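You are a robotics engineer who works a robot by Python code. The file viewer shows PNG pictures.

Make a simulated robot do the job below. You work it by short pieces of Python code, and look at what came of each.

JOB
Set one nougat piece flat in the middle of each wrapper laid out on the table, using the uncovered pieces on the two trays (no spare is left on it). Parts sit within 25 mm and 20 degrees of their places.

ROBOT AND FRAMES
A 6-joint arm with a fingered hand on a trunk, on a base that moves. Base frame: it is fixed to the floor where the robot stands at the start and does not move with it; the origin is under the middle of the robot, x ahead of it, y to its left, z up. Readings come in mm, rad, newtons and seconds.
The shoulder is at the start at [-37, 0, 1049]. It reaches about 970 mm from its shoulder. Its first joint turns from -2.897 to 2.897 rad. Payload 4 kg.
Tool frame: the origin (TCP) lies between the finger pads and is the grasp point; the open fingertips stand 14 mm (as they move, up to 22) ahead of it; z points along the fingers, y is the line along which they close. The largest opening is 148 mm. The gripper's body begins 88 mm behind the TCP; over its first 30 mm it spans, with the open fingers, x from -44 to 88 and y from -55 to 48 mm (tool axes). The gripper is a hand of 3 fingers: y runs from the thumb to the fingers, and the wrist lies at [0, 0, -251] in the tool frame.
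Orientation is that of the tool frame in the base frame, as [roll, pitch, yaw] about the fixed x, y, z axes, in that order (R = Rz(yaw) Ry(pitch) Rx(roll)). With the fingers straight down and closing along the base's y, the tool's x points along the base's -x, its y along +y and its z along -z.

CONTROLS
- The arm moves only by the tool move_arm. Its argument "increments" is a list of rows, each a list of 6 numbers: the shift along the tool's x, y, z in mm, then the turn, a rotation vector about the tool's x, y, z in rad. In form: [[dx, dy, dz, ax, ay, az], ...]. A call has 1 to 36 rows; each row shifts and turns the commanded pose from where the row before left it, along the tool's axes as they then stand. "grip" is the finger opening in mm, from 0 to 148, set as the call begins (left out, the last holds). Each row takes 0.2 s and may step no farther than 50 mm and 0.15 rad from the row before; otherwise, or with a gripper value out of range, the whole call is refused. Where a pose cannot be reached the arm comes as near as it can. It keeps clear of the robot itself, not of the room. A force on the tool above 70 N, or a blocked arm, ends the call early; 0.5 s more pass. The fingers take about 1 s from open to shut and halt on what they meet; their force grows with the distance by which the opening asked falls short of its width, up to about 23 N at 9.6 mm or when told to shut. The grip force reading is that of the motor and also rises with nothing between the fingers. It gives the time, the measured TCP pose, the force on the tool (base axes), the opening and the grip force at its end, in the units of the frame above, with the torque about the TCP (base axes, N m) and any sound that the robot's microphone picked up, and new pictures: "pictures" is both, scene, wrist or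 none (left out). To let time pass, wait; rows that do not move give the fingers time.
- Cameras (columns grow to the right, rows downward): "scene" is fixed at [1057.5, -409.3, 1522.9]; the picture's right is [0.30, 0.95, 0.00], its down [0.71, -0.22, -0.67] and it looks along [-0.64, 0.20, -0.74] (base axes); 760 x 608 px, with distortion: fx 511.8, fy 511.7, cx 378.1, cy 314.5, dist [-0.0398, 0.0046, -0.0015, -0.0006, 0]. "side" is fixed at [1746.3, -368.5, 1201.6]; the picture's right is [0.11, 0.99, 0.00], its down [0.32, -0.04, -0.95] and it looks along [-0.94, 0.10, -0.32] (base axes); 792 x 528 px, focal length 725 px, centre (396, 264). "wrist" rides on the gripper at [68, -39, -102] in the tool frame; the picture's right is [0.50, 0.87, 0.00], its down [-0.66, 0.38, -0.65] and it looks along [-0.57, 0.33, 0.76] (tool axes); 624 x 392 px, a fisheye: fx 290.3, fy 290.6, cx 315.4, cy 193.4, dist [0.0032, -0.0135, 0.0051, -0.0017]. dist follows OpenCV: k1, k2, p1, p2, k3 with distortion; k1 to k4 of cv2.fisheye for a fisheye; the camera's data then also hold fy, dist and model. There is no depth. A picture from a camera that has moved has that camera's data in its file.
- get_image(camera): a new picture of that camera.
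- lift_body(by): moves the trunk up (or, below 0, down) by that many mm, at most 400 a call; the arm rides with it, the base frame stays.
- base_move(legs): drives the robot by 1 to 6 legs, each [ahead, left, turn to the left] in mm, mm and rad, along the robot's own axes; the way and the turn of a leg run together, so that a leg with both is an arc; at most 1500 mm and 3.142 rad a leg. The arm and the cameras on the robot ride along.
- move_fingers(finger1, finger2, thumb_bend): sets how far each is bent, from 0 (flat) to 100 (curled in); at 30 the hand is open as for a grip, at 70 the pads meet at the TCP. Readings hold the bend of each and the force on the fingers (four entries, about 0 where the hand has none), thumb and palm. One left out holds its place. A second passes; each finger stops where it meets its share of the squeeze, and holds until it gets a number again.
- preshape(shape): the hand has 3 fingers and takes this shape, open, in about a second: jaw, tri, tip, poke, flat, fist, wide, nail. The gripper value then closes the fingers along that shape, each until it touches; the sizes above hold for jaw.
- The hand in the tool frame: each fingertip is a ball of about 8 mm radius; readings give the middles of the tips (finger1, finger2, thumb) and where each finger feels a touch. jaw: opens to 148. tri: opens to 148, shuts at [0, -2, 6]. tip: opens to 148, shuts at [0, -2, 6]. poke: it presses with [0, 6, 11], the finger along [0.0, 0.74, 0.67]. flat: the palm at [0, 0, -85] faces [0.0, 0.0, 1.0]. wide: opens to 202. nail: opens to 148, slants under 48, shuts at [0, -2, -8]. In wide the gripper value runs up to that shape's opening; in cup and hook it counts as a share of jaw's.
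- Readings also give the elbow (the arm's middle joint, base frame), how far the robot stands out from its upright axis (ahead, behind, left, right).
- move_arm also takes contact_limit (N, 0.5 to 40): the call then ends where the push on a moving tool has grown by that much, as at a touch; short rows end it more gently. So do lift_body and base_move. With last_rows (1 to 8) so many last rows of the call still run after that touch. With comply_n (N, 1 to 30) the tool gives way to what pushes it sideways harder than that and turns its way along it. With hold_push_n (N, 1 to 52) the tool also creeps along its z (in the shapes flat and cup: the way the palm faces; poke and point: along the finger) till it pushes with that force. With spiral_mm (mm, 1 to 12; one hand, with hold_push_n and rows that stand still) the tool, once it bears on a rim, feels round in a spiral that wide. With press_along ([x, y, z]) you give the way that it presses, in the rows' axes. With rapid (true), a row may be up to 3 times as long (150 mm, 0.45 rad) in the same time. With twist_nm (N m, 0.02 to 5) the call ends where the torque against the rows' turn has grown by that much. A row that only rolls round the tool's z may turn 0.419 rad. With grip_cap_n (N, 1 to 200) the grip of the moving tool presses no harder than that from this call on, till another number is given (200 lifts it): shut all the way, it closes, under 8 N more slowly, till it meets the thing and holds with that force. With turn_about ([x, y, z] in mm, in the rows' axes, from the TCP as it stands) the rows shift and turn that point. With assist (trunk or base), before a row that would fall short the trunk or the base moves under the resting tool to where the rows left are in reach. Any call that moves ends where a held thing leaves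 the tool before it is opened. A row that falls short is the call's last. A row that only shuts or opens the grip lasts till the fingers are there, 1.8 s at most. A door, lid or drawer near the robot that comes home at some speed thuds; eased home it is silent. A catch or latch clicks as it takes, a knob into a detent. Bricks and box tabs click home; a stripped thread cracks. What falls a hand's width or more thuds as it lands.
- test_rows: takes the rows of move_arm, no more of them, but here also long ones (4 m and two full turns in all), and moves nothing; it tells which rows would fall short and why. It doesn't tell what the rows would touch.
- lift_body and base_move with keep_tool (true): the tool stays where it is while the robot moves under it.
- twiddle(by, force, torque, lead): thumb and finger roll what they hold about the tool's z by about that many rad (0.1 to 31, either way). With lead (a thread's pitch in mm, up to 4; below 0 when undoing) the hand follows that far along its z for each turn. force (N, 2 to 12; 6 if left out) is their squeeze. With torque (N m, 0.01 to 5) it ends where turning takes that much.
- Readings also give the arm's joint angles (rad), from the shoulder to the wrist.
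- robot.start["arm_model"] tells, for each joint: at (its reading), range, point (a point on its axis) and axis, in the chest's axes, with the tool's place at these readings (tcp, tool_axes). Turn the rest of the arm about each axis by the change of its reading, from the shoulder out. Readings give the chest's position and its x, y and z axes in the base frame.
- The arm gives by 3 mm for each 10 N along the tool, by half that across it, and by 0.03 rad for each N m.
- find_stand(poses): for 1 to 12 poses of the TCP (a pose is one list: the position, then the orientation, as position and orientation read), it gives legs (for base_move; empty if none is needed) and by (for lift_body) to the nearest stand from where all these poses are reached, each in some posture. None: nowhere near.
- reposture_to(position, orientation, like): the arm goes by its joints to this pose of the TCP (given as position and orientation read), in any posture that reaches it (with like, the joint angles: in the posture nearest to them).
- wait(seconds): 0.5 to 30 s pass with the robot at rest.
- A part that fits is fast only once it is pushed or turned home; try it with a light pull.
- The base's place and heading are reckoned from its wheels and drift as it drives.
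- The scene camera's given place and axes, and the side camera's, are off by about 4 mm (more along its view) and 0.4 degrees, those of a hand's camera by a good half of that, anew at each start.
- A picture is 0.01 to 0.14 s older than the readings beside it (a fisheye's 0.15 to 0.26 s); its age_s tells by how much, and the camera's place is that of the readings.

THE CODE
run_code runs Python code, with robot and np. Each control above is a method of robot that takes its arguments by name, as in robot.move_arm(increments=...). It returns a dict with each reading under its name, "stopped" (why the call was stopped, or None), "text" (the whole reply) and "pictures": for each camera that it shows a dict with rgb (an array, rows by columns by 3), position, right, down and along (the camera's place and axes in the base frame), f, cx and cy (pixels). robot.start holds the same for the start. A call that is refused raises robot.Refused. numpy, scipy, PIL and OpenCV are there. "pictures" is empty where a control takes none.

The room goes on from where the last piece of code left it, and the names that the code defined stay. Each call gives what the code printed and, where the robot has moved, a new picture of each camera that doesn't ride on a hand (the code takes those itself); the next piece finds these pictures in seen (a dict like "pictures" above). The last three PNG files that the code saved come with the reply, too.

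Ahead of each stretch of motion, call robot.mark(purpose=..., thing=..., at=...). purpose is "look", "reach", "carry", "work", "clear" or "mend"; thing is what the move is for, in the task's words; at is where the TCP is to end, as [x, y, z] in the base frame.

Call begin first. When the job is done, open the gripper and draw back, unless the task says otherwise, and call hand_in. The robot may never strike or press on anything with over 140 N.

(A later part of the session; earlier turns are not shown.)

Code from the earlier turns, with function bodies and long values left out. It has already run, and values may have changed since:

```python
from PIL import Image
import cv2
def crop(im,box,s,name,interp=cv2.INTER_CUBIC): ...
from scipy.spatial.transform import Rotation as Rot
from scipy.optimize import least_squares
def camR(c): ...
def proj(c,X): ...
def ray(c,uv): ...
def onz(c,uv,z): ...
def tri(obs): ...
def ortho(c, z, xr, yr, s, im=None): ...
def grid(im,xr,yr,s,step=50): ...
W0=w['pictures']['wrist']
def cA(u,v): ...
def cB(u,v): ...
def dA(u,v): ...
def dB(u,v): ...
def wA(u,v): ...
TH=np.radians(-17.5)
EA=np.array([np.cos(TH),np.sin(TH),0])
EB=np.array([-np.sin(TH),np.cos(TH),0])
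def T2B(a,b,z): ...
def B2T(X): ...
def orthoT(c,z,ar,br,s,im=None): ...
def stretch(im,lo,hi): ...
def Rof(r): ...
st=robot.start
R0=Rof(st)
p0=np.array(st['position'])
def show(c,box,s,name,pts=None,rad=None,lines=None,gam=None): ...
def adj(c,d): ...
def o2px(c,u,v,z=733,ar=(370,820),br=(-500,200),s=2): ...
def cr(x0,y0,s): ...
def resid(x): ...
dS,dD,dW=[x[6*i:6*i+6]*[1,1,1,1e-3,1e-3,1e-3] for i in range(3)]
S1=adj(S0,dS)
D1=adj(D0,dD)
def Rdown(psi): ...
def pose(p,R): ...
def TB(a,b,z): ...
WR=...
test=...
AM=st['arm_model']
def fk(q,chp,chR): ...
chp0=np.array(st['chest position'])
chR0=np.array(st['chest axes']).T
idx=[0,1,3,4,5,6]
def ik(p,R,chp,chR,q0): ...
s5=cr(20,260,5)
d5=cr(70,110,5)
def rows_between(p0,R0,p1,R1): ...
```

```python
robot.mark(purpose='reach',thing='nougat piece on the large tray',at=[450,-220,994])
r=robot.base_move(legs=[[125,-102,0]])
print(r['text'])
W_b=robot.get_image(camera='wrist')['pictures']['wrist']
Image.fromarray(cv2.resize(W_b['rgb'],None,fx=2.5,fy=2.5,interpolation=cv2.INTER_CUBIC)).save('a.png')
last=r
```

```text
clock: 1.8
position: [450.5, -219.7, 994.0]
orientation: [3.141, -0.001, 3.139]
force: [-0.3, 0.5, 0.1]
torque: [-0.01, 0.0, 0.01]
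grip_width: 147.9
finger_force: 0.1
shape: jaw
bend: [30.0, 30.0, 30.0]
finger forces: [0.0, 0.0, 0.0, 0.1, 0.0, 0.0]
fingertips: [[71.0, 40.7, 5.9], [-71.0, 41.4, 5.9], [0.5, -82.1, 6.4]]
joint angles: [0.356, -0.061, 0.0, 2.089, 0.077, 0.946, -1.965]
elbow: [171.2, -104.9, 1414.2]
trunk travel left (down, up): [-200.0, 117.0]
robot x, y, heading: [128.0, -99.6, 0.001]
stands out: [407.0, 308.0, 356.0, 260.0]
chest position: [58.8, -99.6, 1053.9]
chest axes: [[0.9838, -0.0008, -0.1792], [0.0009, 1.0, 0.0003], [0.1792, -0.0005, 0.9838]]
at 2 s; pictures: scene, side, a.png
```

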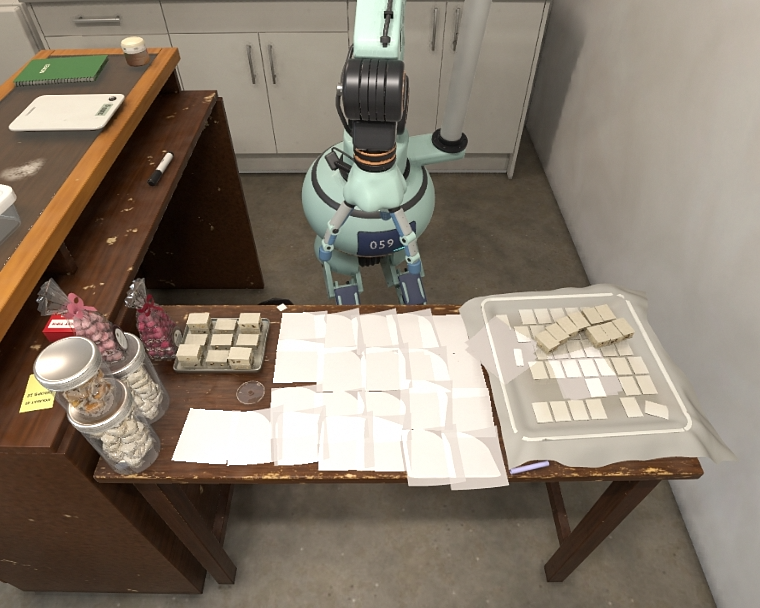

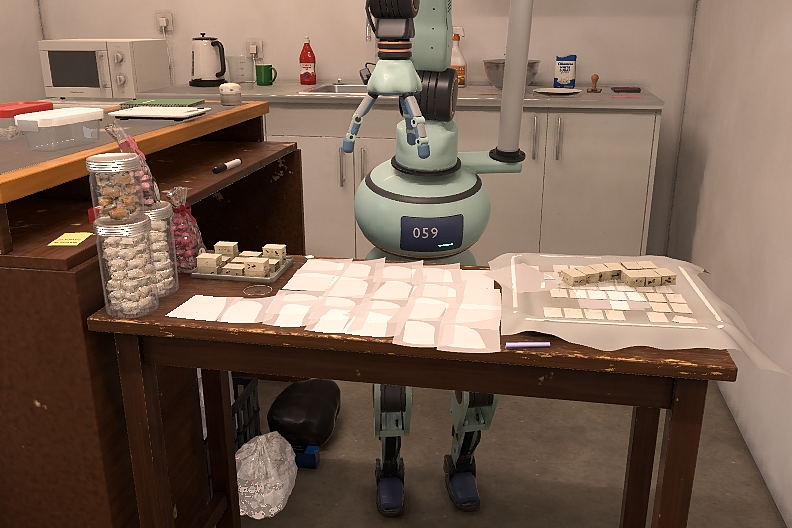

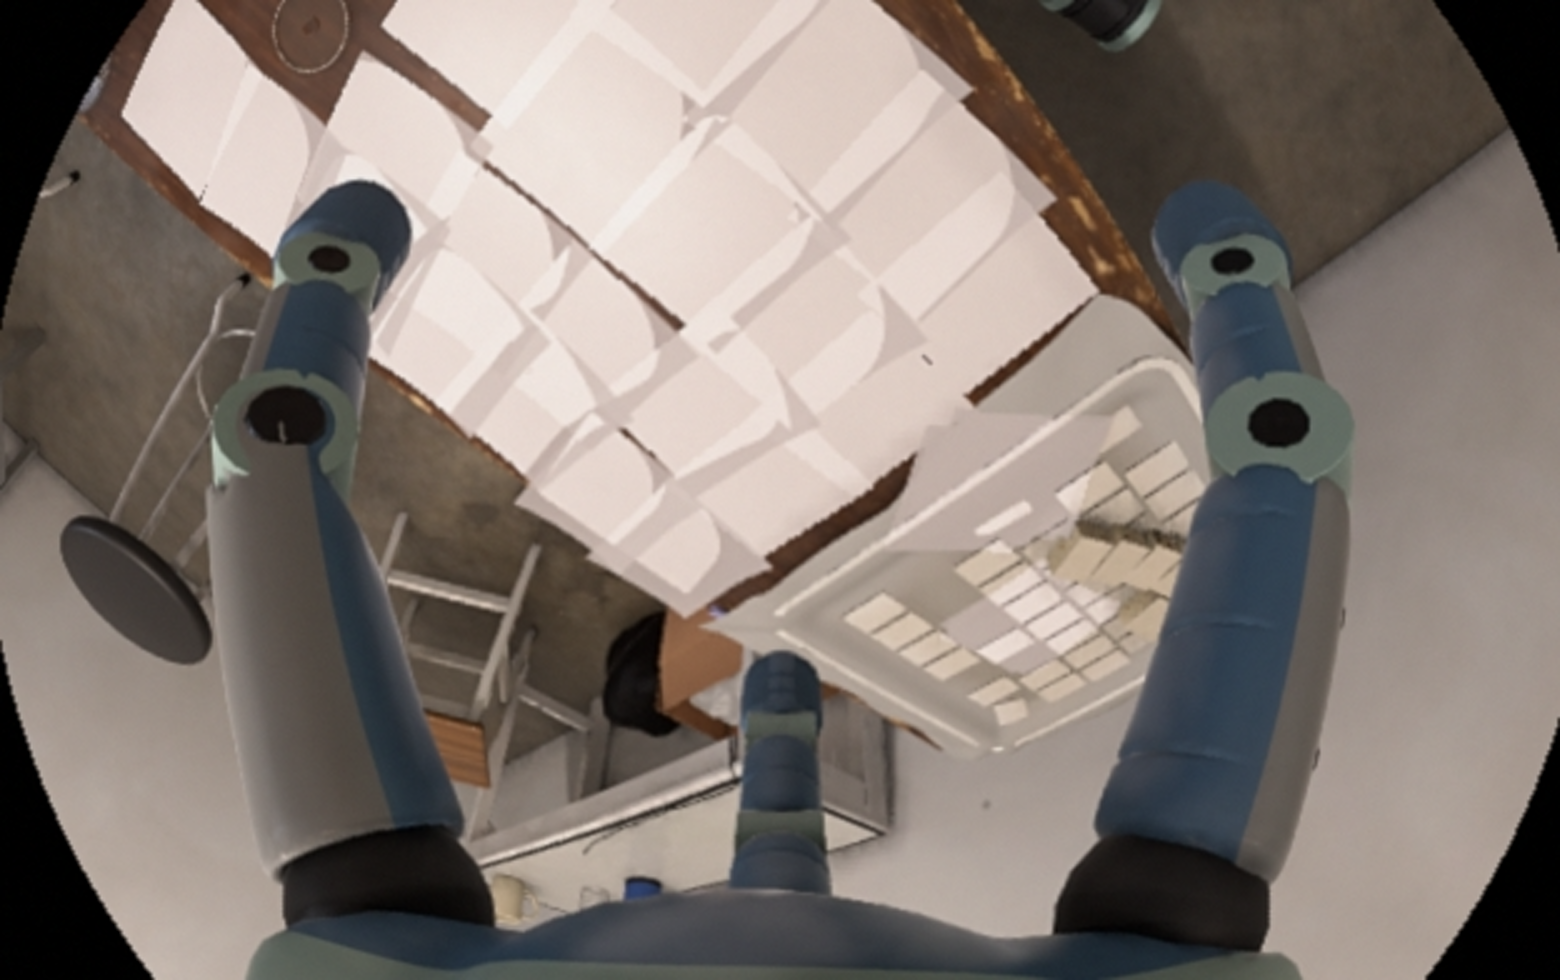

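```python
print({k:v for k,v in W_b.items() if k!='rgb'})
WT=np.array([[0.5,0.866,0],[-0.6547,0.378,-0.6547],[-0.567,0.3273,0.7559]])
def toolFromCam(c):
    M=camR(c); U,_,Vt=np.linalg.svd(M.T@WT); R=U@Vt
    return np.asarray(c['position'])-R@np.array([68,-39.3,-102.]),R
print(camR(W0)@R0, toolFromCam(W0), toolFromCam(W_b))
dWt=np.r_[R0.T@dW[:3],R0.T@dW[3:]]
def fixW(c):
    p,R=toolFromCam(c); return adj(c,np.r_[R@dWt[:3],R@dWt[3:]])
Wb1=fixW(W_b)
ar=(410,830); br=(-430,160)
im=grid(stretch(orthoT(Wb1,740,ar,br,2.5),140,250),ar,br,2.5,50)
def wrap_poly(k):
    a,b,t=WR[k]; t=np.radians(t); u=np.array([np.cos(t),np.sin(t)]); v=np.array([-np.sin(t),np.cos(t)])
    return np.array([[a,b]+i*50.5*u+j*46*v for i,j in [(-1,-1),(-1,1),(1,1),(1,-1),(-1,-1)]])
for k in WR:
    q=wrap_poly(k); cv2.polylines(im,[np.c_[(q[:,1]-br[0])*2.5,(q[:,0]-ar[0])*2.5].round().astype(np.int32)],False,(0,160,0),1)
    cv2.putText(im,k,(int((WR[k][1]-br[0])*2.5)-10,int((WR[k][0]-ar[0])*2.5)+5),0,0.6,(0,100,0),2)
Image.fromarray(im).save('a.png')
```

```text
{'position': array([ 382.7, -257.3, 1095.8]), 'right': array([-0.4992,  0.8665,  0.0018]), 'down': array([0.6559, 0.3765, 0.6543]), 'along': array([ 0.5662,  0.3279, -0.7563]), 'f': 290.3, 'cx': 315.4, 'cy': 193.4, 'fy': 290.6, 'dist': array([ 0.0032, -0.0135,  0.0051, -0.0017]), 'model': 'fisheye', 'age_s': 0.201}
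[[ 0.50001248  0.86600301  0.00161325]
 [-0.65372069  0.37867633 -0.65532974]
 [-0.5681617   0.32658874  0.7553259 ]] (array([ 324.47674567, -118.37812458,  993.52112382]), array([[-9.99999694e-01,  5.73716968e-04,  5.31562690e-04],
       [ 5.73513156e-04,  9.99999762e-01, -3.83493489e-04],
       [-5.31782580e-04, -3.83188514e-04, -9.99999785e-01]])) (array([ 450.59318331, -217.92199713,  993.75893694]), array([[-9.99998640e-01,  8.89089913e-04, -1.38887711e-03],
       [ 8.87205647e-04,  9.99998686e-01,  1.35671073e-03],
       [ 1.39008152e-03,  1.35547666e-03, -9.99998115e-01]]))
at 2 s; pictures: a.png
```

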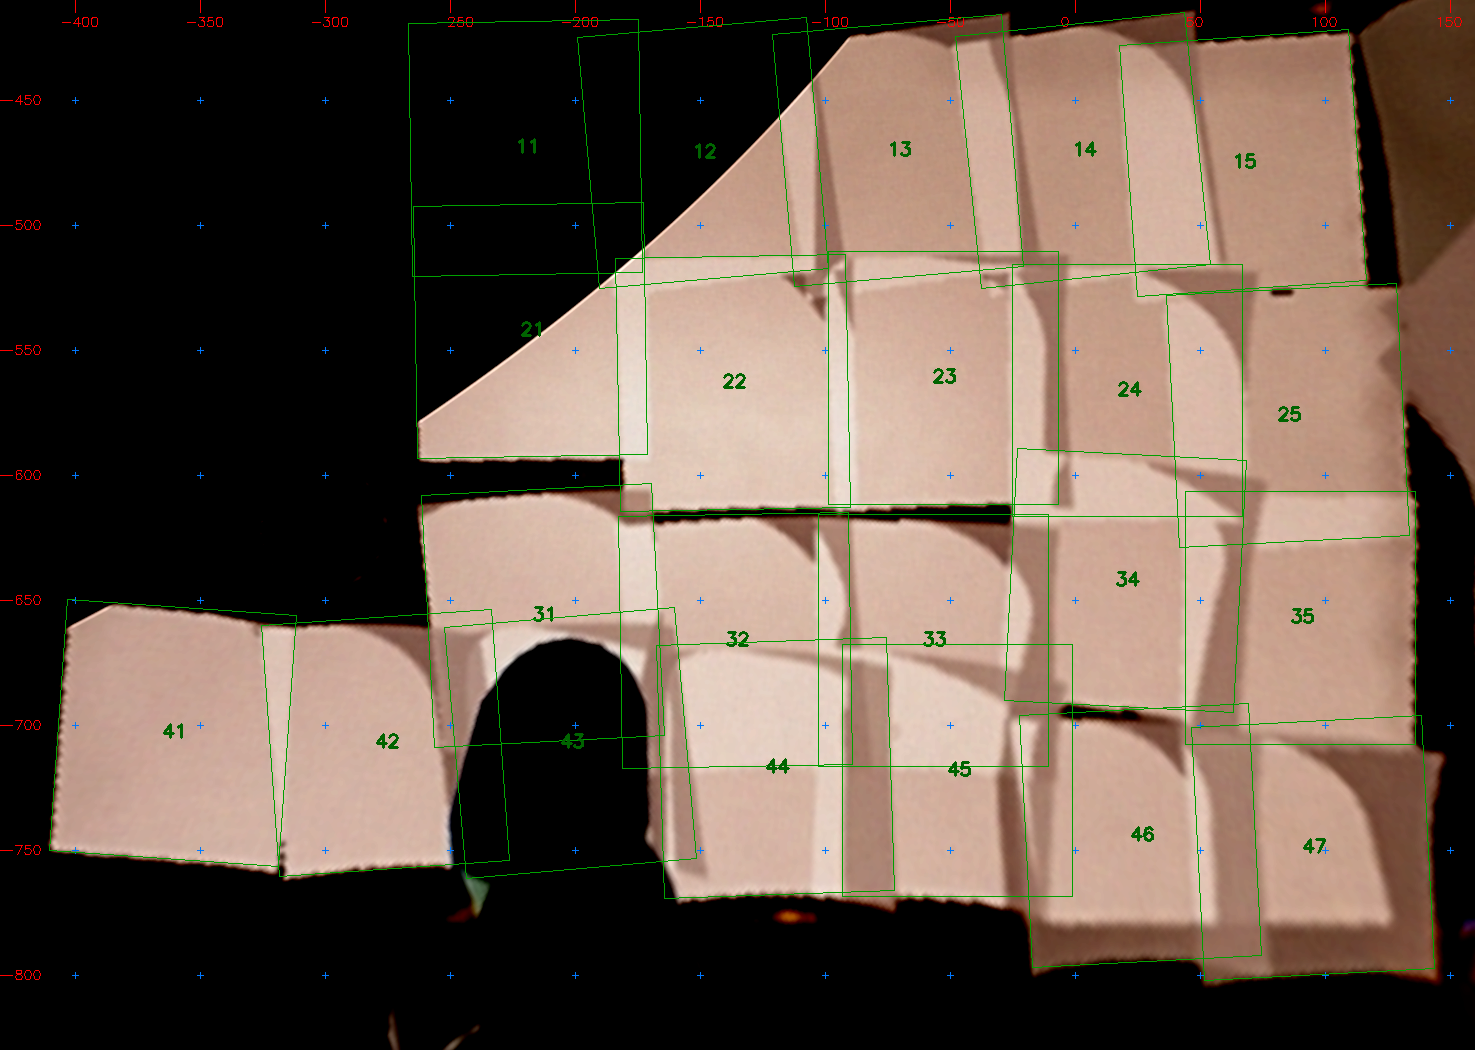

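```python
from scipy.interpolate import CubicSpline, PchipInterpolator
CMD={'p':np.array([450.5,-218.6,993.9]),'R':Rdown(0.0),'phi':-np.degrees(TH)}
LOG=[]
def Rphi(phi,tilt=None):
    R=Rdown(TH+np.radians(phi))
    if tilt is not None: R=Rot.from_rotvec(np.radians(tilt[0])*EA+np.radians(tilt[1])*EB).as_matrix()@R
    return R
def mkrows(poses):
    p,R=CMD['p'],CMD['R']; rows=[]
    for p1,R1 in poses:
        rows.append([float(v) for v in rows_between(p,R,p1,R1)]); p,R=p1,R1
    return rows
def run(poses,phi=None,pic=True,**kw):
    global last,WP
    rows=mkrows(poses)
    r=robot.move_arm(increments=rows,pictures='wrist' if pic else 'none',**kw); last=r
    CMD['p'],CMD['R']=poses[-1]
    if phi is not None: CMD['phi']=phi
    pm=np.array(r['position']); Rm=Rof(r)
    if pic:
        WP=r['pictures']['wrist']; pc,Rc=toolFromCam(WP)
    LOG.append((CMD['p'].copy(),CMD['R'].copy(),r))
    print('t',r['clock'],'stop',r['stopped'],'T',B2T(pm).round(1),'err',B2T(pm-CMD['p']).round(1),'rot',(1e3*Rot.from_matrix(Rm@CMD['R'].T).as_rotvec()).round(0),'F',r['force'],'w',r['grip_width'],'ff',r['finger_force'],r['finger forces'])
    print('   tips',r['fingertips'],'bend',r['bend'],'q',r['joint angles'],{k:r[k] for k in r if 'touch' in k or 'sound' in k})
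    return r
def smooth(t): return t*t*(3-2*t)
def arc(p1,phi1,zc,up=0.,down=0.,vmax=44.,tilt1=None,nmin=3):
    """from the commanded pose: rise, cross at height zc, sink to p1; one rounded curve"""
    p0=CMD['p']; phi0=CMD['phi']; t0=CMD.get('tilt',np.zeros(2)); t1=np.zeros(2) if tilt1 is None else np.array(tilt1,float)
    ctrl=[p0]; fr=[0]
    if up>0: ctrl+=[p0+[0,0,up]]; fr+=[0]
    ctrl+=[np.r_[p0[:2],max(zc,p0[2]+up)] if up>0 else p0+(p1-p0)*[.3,.3,0.1]]; fr+=[0 if up>0 else .3]
    ctrl+=[np.r_[p1[:2],max(zc,p1[2]+down)]]; fr+=[1]
    if down>0: ctrl+=[p1+[0,0,down]]; fr+=[1]
    ctrl+=[p1]; fr+=[1]
    C=np.c_[np.array(ctrl),fr]
    # corner rounding with a bounded radius
    pts=[C[0]]
    for i in range(1,len(C)-1):
        a,b,c=C[i-1],C[i],C[i+1]; la=np.linalg.norm((b-a)[:3]); lc=np.linalg.norm((c-b)[:3])
        if la<1e-6 or lc<1e-6: pts.append(b); continue
        A=b+(a-b)*min(0.5 if la>90 else 1.0,70/la); Cc=b+(c-b)*min(0.5 if lc>90 else 1.0,70/lc)
        if i==1 and up>0: pts.append(b); continue
        if i==len(C)-2 and down>0: pts.append(b); continue
        if i>1 and la<=90 and not(i==2 and up>0): A=b+(a-b)*.5
        if i<len(C)-2 and lc<=90 and not(i==len(C)-3 and down>0): Cc=b+(c-b)*.5
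        for t in np.linspace(0,1,15): pts.append((1-t)**2*A+2*t*(1-t)*b+t*t*Cc)
    pts.append(C[-1]); pts=np.array(pts)
    ang=np.radians(np.hypot(phi1-phi0,np.linalg.norm(t1-t0)))
    d=np.linalg.norm(np.diff(pts[:,:3],axis=0),axis=1); da=np.abs(np.diff(pts[:,3]))*ang
    cost=np.maximum(d/vmax,da/0.135); keep=np.r_[True,cost>1e-9]; s=np.r_[0,np.cumsum(cost)][keep]; pts=pts[keep]; L=s[-1]
    n=max(nmin,int(np.ceil(L+1.9)))
    while True:
        wv=np.minimum(1,np.minimum((np.arange(n)+.6)/2.0,(n-np.arange(n)-.4)/2.2))
        if L/wv.sum()<=1.02: break
        n+=1
    ss=np.cumsum(wv)/wv.sum()*L
    Q=np.stack([np.interp(ss,s,pts[:,k]) for k in range(4)],1)
    CMD['tilt_next']=t1
    return [(q[:3],Rphi(phi0+(phi1-phi0)*q[3],t0+(t1-t0)*q[3])) for q in Q]
def line(p1,n,phi=None,R=None):
    p0=CMD['p']; R0_=CMD['R']; R1=R if R is not None else (R0_ if phi is None else Rphi(phi,CMD.get('tilt')))
    rv=Rot.from_matrix(R0_.T@R1).as_rotvec()
    return [(p0+(p1-p0)*smooth(i/n),R0_@Rot.from_rotvec(rv*smooth(i/n)).as_matrix()) for i in range(1,n+1)]
def tcp_for(a,b,z,phi,off):
    # TCP so that the point (a,b) lies at tool (x,y)=off
    return TB(a,b,z)-Rphi(phi)@np.array([off[0],off[1],0.])
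g=tcp_for(522.5,256.7,784.5,31.8,(0,10.5))
ps=arc(g+[0,0,35],31.8,900,down=10)
print(np.array([B2T(p) for p,R in ps]).round()); print(robot.test_rows(increments=mkrows(ps))['text'])
robot.mark(purpose='reach',thing='nougat piece on the large tray',at=g.round().tolist())
run(ps,phi=31.8,grip=60)
Image.fromarray(cv2.resize(WP['rgb'],None,fx=2.5,fy=2.5,interpolation=cv2.INTER_CUBIC)).save('a.png')
```

```text
[[497. -60. 992.]
 [500. -26. 985.]
 [505.  17. 976.]
 [509.  59. 964.]
 [513. 101. 950.]
 [517. 142. 936.]
 [521. 183. 922.]
 [525. 221. 900.]
 [528. 243. 863.]
 [528. 248. 831.]
 [528. 248. 820.]]
every row is in reach
fingertips at the last pose, as now bent (base frame): [[499.0, 99.0, 813.0], [637.0, 134.0, 813.0], [598.0, -2.0, 813.0]]
t 4.5 stop None T [531.  248.3 819.9] err [3.  0.5 0.4] rot [-2.  4. -2.] F [0.7, 1.0, -0.4] w 59.1 ff 0.1 [0.0, 0.1, 0.0, 0.0, 0.0, 0.1]
   tips [[33.5, 18.7, 5.8], [-34.0, 19.2, 6.1], [0.4, -37.7, 6.0]] bend [54.0, 54.0, 54.0] q [-0.354, 0.534, 0.0, 1.737, -0.096, 0.707, -1.396] {}
at 4 s; pictures: scene, side, a.png
```

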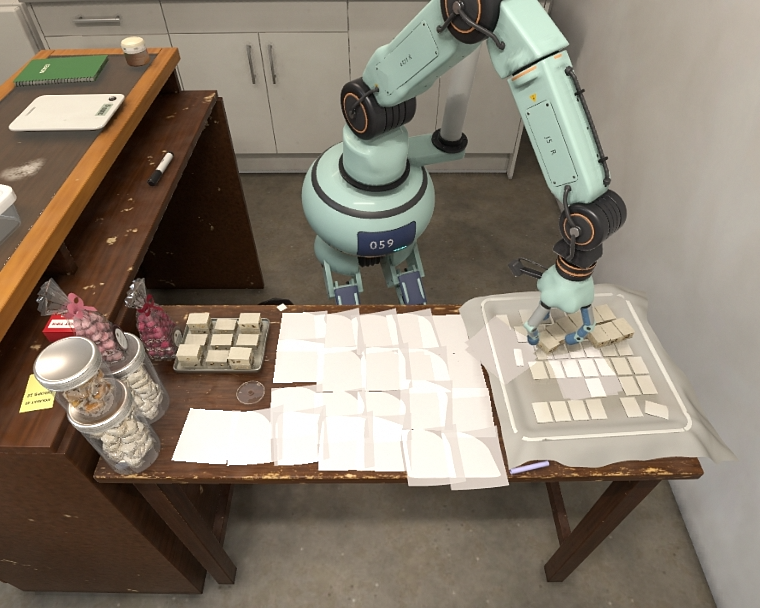

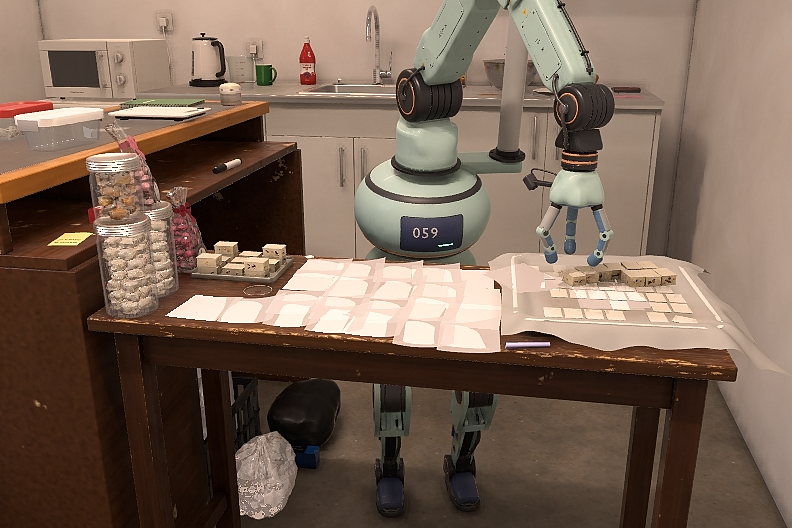

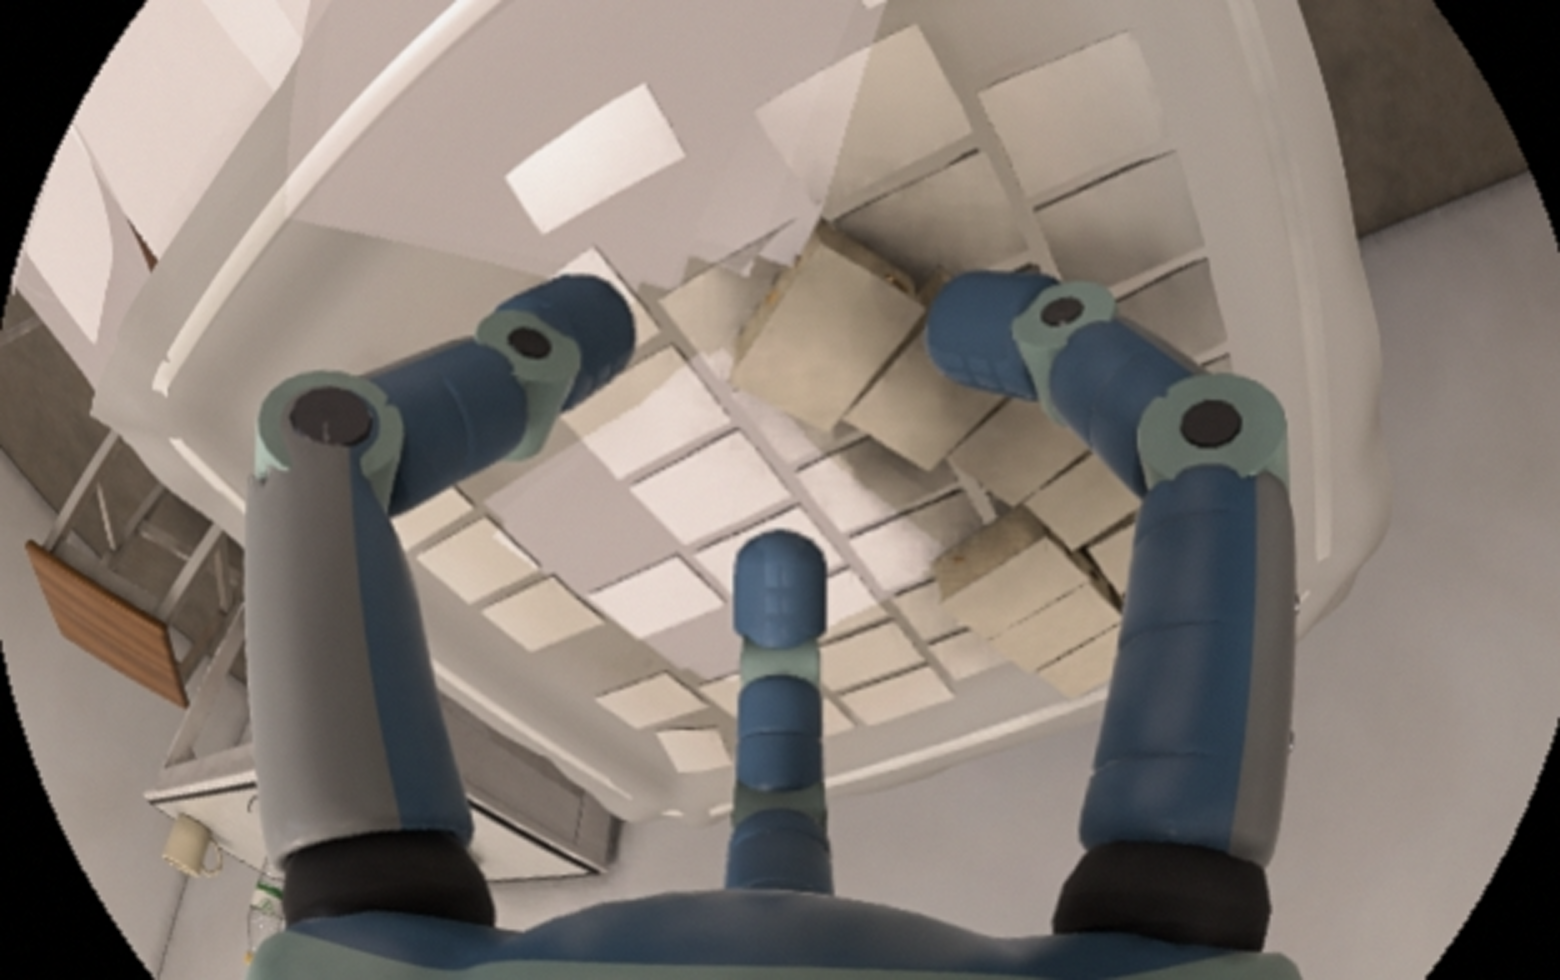

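```python
PC={'L1':(522.5,256.7,31.8,778.4),'L2':(504.8,280.5,27,778.4),'L3':(486,304.5,24,778.4),'L4':(473.5,330.7,18,778.4),'L5':(461,362,13,778.4),'L6':(452.7,390.2,11,778.4),
'M1':(509,360.5,17,778.4),'M2':(501,387.8,18,778.4),'M3':(489.8,415,18,778.4),
'TFL':(467.5,-422.5,90,779),'TFR':(467,-321,90,779),'TNL':(547,-422.5,90,779),'TNR':(554.5,-323.5,87,779)}
for i,a in zip('FMN',(467.5,507,547.5)):
    for j,b in zip('LCR',(-422.5,-371.5,-321)): PC[i+j]=(a,b,90,761)
def ppoly(pc,L=20,W=14):
    a,b,t=pc[:3]; t=np.radians(t); u=np.array([np.cos(t),np.sin(t)]); v=np.array([-np.sin(t),np.cos(t)])
    return np.array([[a,b]+i*L*u+j*W*v for i,j in [(-1,-1),(-1,1),(1,1),(1,-1),(-1,-1)]])
def wpic():
    global WP
    WP=robot.get_image(camera='wrist')['pictures']['wrist']; return WP
def oview(c,z,a,b,h=60,s=8,keys=None,balls=None,name=None,hb=None,gain=None):
    hb=hb or h; ar=(a-h,a+h); br=(b-hb,b+hb)
    im=orthoT(c,z,ar,br,s)
    if gain: im=stretch(im,*gain)
    im=grid(im,ar,br,s,20)
    f=lambda q:(np.c_[(q[:,1]-br[0])*s,(q[:,0]-ar[0])*s]*16).round().astype(np.int32)
    for k in (keys if keys is not None else PC):
        if abs(PC[k][3]-z)<6: cv2.polylines(im,[f(ppoly(PC[k]))],False,(0,200,0),1,cv2.LINE_AA,4)
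    if balls is not None:
        for q in balls:
            cv2.circle(im,tuple(int(t) for t in f(np.array([q[:2]]))[0]),int(8*s*16),(255,0,0),1,cv2.LINE_AA,4)
    if name: Image.fromarray(im).save(name)
    return im
def tipsT(r=None,c=None):
    r=r or last
    p,R=toolFromCam(c) if c is not None else (np.array(r['position']),Rof(r))
    return B2T(np.array(r['fingertips'])@R.T+p)
wpic(); pc_,Rc_=toolFromCam(WP); print(B2T(pc_),B2T(CMD['p']),1e3*Rot.from_matrix(Rc_@CMD['R'].T).as_rotvec())
WL1=WP
oview(fixW(WP),778.4,500,290,70,7,balls=tipsT(c=WP),name='a.png',hb=100)
sd=adj(seen['side'],dD); scn=adj(seen['scene'],dS)
tp=T2B(*tipsT(c=WP).T)
show(sd,(520,160,640,295),8,'b.png',tp,8); show(scn,(505,270,625,370),9,'c.png',tp,8);
```

```text
[530.47473494 248.51256722 818.06575969] [528.03303585 247.77612672 819.5       ] [-2.2579139   3.75899954 -2.74210793]
at 4 s; pictures: a.png, b.png, c.png
```

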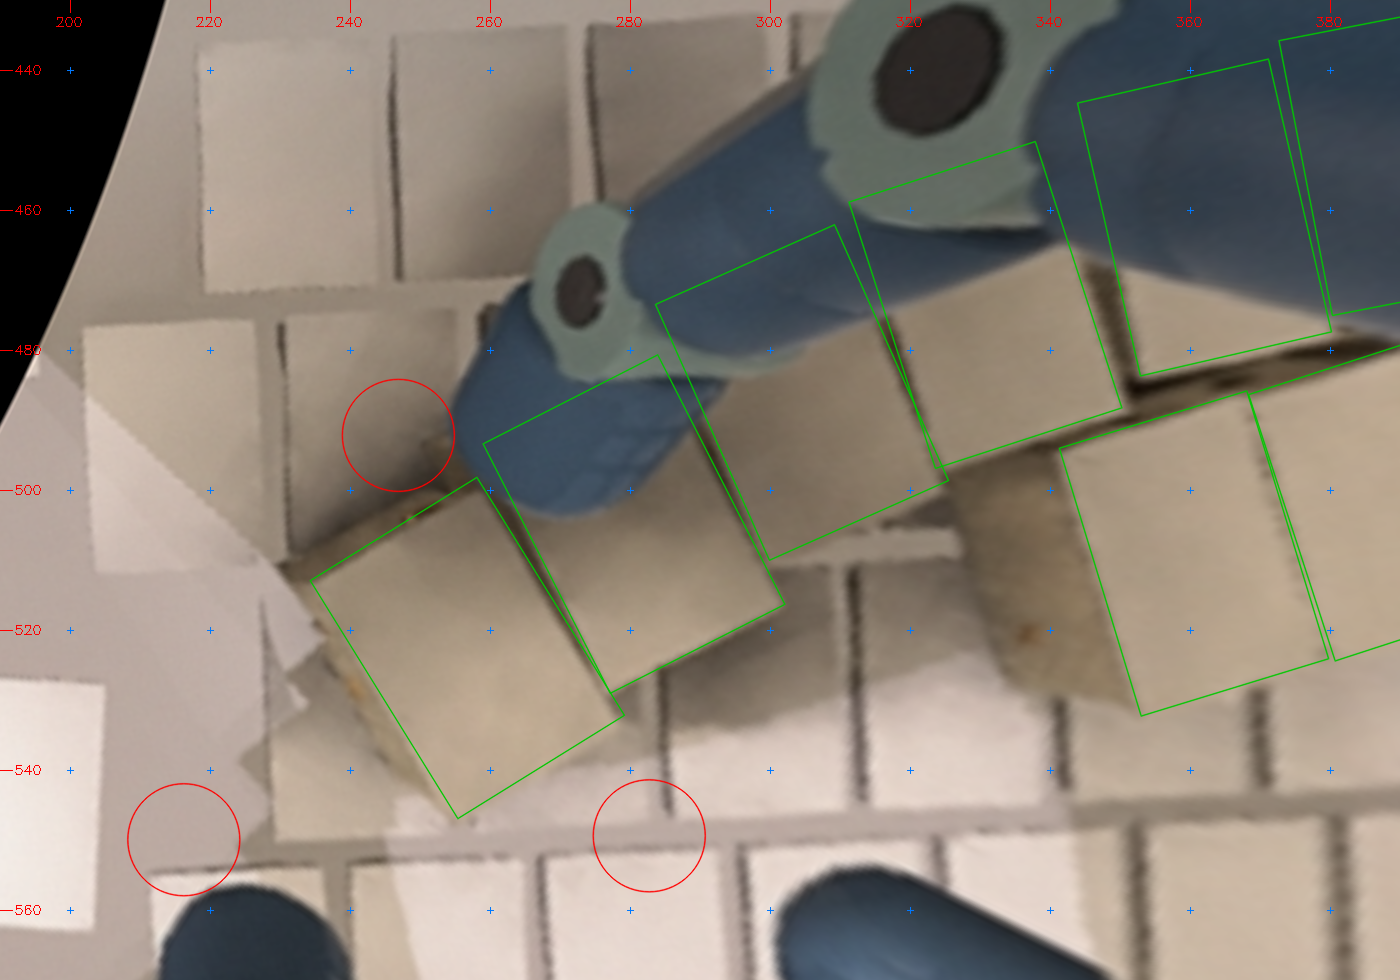

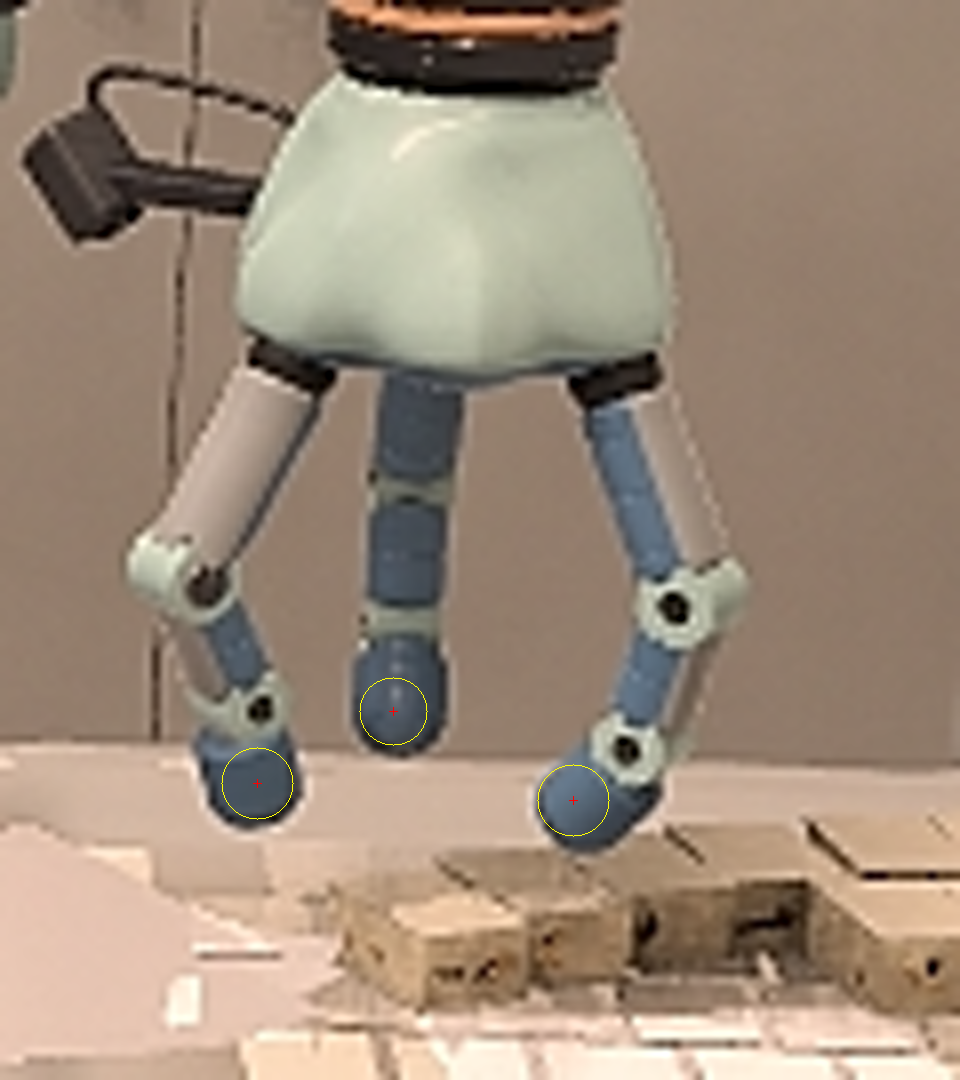

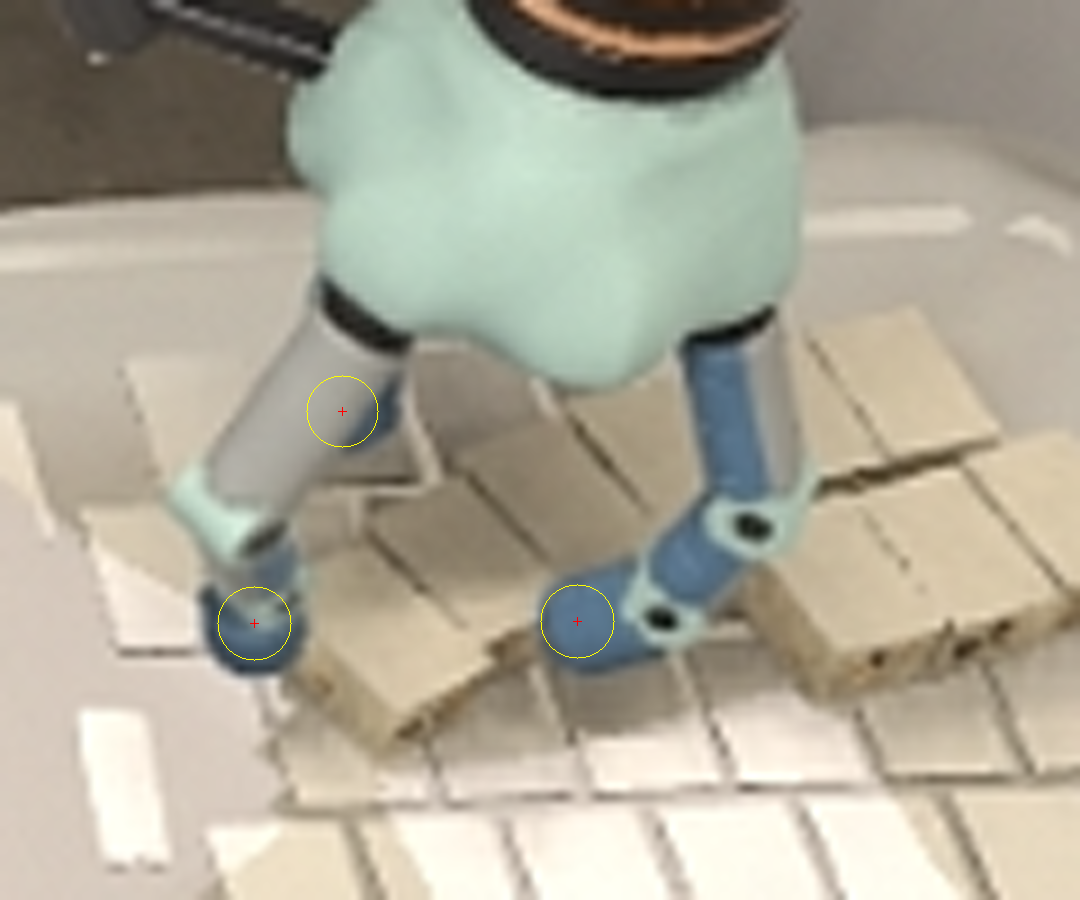

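```python
def sync(wt=1.0):
    pm=np.array(last['position']); Rm=Rof(last)
    pc,Rc=toolFromCam(WP)
    p=(pm+pc)/2; R=Rot.from_matrix(np.array([Rm,Rc])).mean().as_matrix()
    CMD['p']=CMD['p']+wt*(p-CMD['p'])
    CMD['R']=Rot.from_rotvec(wt*Rot.from_matrix(R@CMD['R'].T).as_rotvec()).as_matrix()@CMD['R']
def hold(n=1): return [(CMD['p'],CMD['R'])]*n
sync()
g=tcp_for(522.5,256.7,778.5,31.8,(0,11))
run(line(g,4,phi=31.8),phi=31.8)
a1=WP
run(hold(1),grip=0,grip_cap_n=8)
print(last['text'])
wpic()
Image.fromarray(cv2.resize(np.vstack([a1['rgb'][60:300,130:500],WP['rgb'][60:300,130:500]]),None,fx=3,fy=3,interpolation=cv2.INTER_CUBIC)).save('a.png')
oview(fixW(WP),778.4,520,265,50,9,balls=tipsT(c=WP),name='b.png',hb=60);
```

```text
t 5.8 stop None T [525.9 246.1 777.6] err [-2.4 -1.2 -0.9] rot [-1.  2. -3.] F [0.1, 0.2, -0.1] w 59.2 ff 0.0 [0.1, 0.0, 0.0, 0.1, 0.0, 0.0]
   tips [[33.5, 18.7, 5.8], [-34.0, 19.2, 6.1], [0.4, -37.7, 6.0]] bend [54.0, 54.0, 54.0] q [-0.353, 0.604, 0.0, 1.756, -0.106, 0.618, -1.384] {}
t 8.3 stop None T [526.4 246.1 777.9] err [-1.9 -1.3 -0.6] rot [-1.  2. -2.] F [-0.6, -0.5, -0.7] w 26.5 ff 7.4 [5.6, 5.2, 0.0, 0.0, 5.5, 0.1]
   tips [[25.6, 13.9, 6.4], [-24.7, 14.5, 5.7], [-0.4, -10.5, 5.0]] bend [58.0, 59.0, 68.0] q [-0.351, 0.604, 0.0, 1.756, -0.106, 0.618, -1.386] {'touch': [[20.7, 14.2, 6.1], [-19.6, 13.7, 4.8], [0.3, -4.8, 5.2]]}
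clock: 8.3
position: [576.0, 76.4, 777.9]
orientation: [-3.141, -0.002, -2.894]
force: [-0.6, -0.5, -0.7]
mean force: [0.09, 0.27, 0.24]
torque: [-0.01, -0.01, 0.02]
grip_width: 26.5
finger_force: 7.4
shape: jaw
bend: [58.0, 59.0, 68.0]
finger forces: [5.6, 5.2, 0.0, 0.0, 5.5, 0.1]
fingertips: [[25.6, 13.9, 6.4], [-24.7, 14.5, 5.7], [-0.4, -10.5, 5.0]]
touch: [[20.7, 14.2, 6.1], [-19.6, 13.7, 4.8], [0.3, -4.8, 5.2]]
joint angles: [-0.351, 0.604, 0.0, 1.756, -0.106, 0.618, -1.386]
elbow: [365.0, -16.8, 1290.2]
joints allow a turn about the tool's z of: [4.363, -1.571]
trunk travel left (down, up): [-200.0, 117.0]
robot x, y, heading: [128.3, -99.9, 0.001]
stands out: [509.0, 309.0, 357.0, 260.0]
chest position: [58.9, -99.5, 1053.9]
chest axes: [[0.9839, -0.0009, -0.1789], [0.0009, 1.0, 0.0], [0.1789, -0.0002, 0.9839]]
at 8 s; pictures: scene, side, a.png, b.png
```

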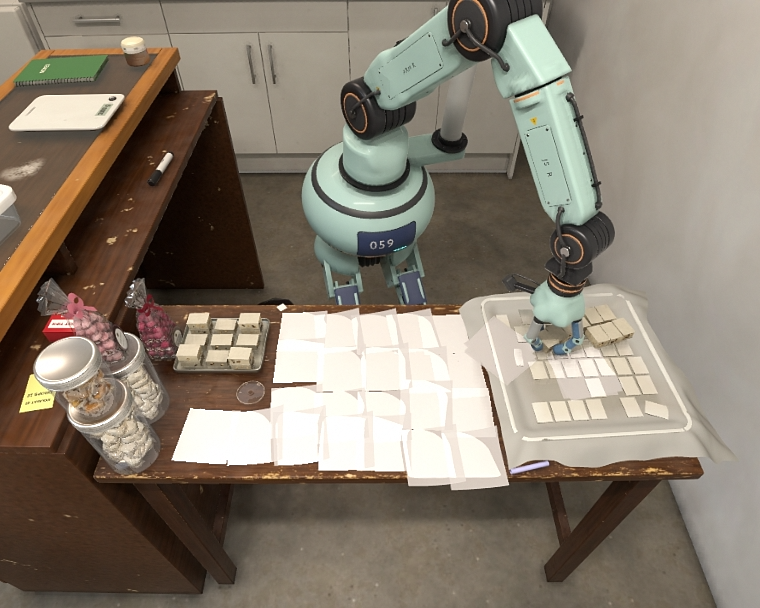

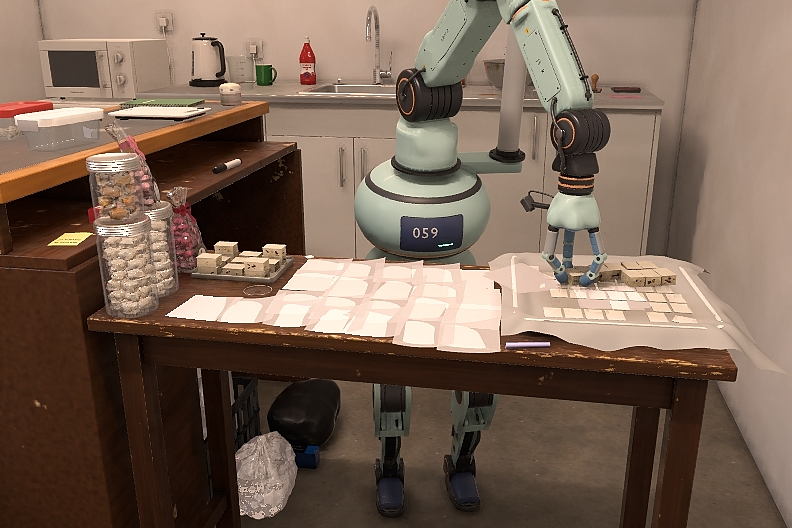

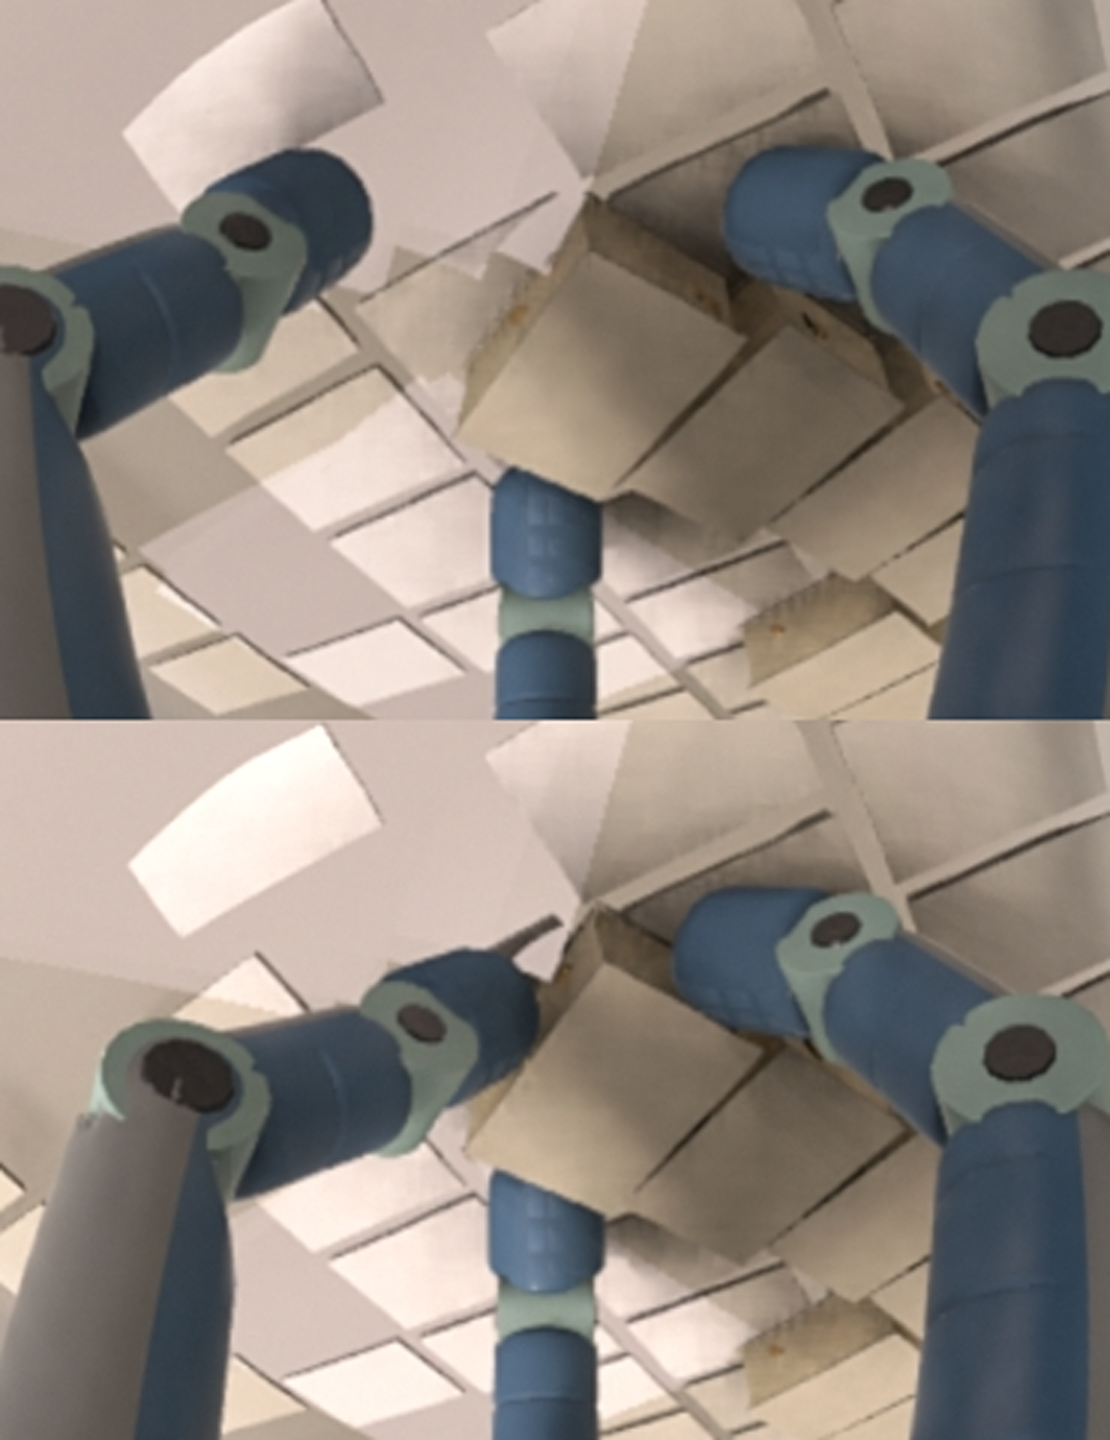

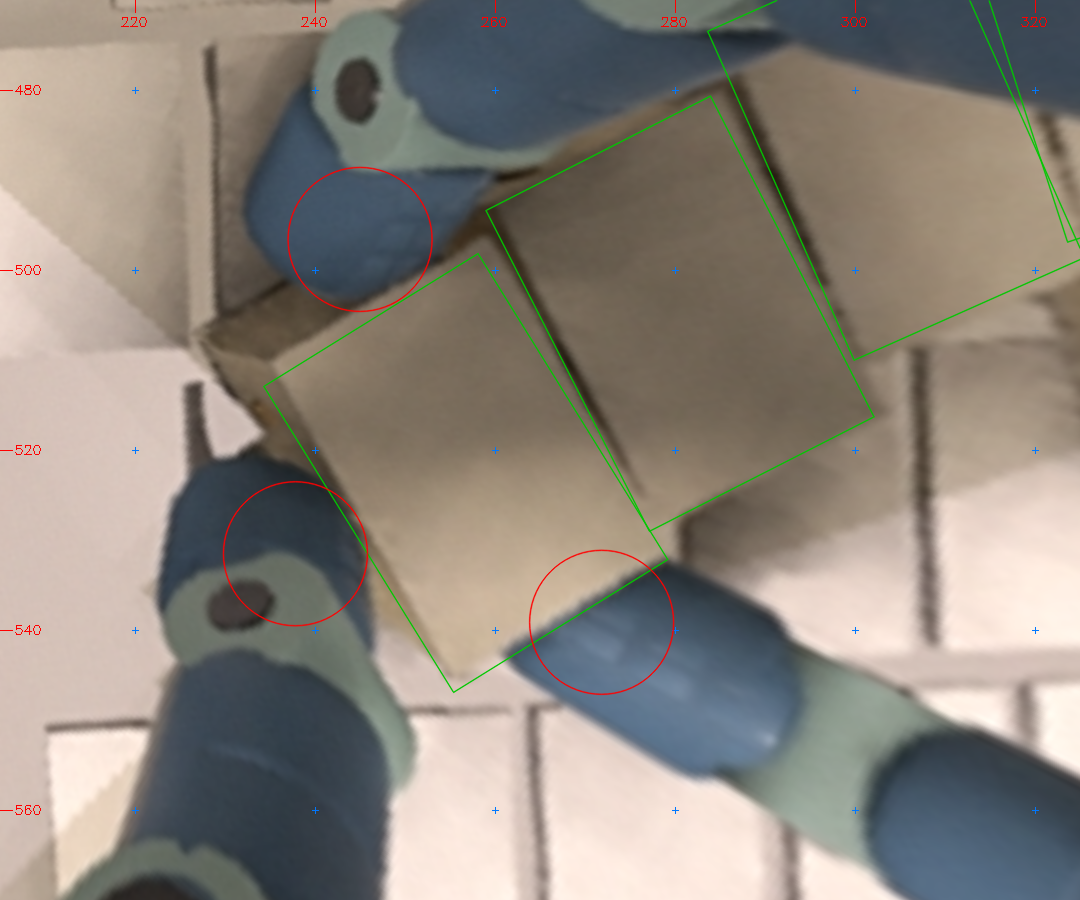

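```python
G_L1=WP
sync(0.5)
tgt=tcp_for(742,95,757.8,3,(0.3,10.5))
robot.mark(purpose='carry',thing='nougat piece to its wrapper',at=tgt.round().tolist())
ps=arc(tgt+[0,0,6],3,822,up=10,down=8)
print(np.array([B2T(p) for p,R in ps]).round())
run(ps,phi=3)
wpic(); H1=WP
sync()
Image.fromarray(cv2.resize(WP['rgb'],None,fx=2.5,fy=2.5,interpolation=cv2.INTER_CUBIC)).save('a.png')
sd=adj(robot.get_image(camera='side')['pictures']['side'],dD); scn=adj(robot.get_image(camera='scene')['pictures']['scene'],dS)
tp=T2B(*tipsT(c=WP).T)
pl=ppoly((742,95,3)); zt=CMD['p'][2]+0.6
ls=[T2B(pl[:,0],pl[:,1],np.array(zt))]
show(sd,(425,285,515,360),12,'b.png',tp,8,lines=ls); show(scn,(435,410,525,490),12,'c.png',tp,8,lines=ls);
```

```text
[[527. 247. 791.]
 [543. 235. 815.]
 [575. 211. 822.]
 [608. 186. 822.]
 [641. 161. 822.]
 [673. 137. 822.]
 [706. 112. 820.]
 [735.  91. 802.]
 [743.  85. 775.]
 [743.  85. 764.]]
t 10.7 stop None T [743.   85.6 765.6] err [0.1 1.  1.8] rot [-0. -3.  4.] F [0.0, 0.0, -0.6] w 26.4 ff 7.7 [6.6, 6.6, 0.1, 0.1, 4.9, 0.0]
   tips [[25.5, 15.6, 6.1], [-24.9, 13.4, 5.3], [-0.4, -10.5, 5.0]] bend [58.0, 59.0, 68.0] q [0.066, 0.892, 0.0, 1.147, 0.014, 0.92, -1.398] {'touch': [[21.4, 13.8, 5.7], [-21.1, 13.6, 4.7], [0.9, -4.5, 4.9]]}
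at 11 s; pictures: scene, side, a.png, b.png, c.png
```

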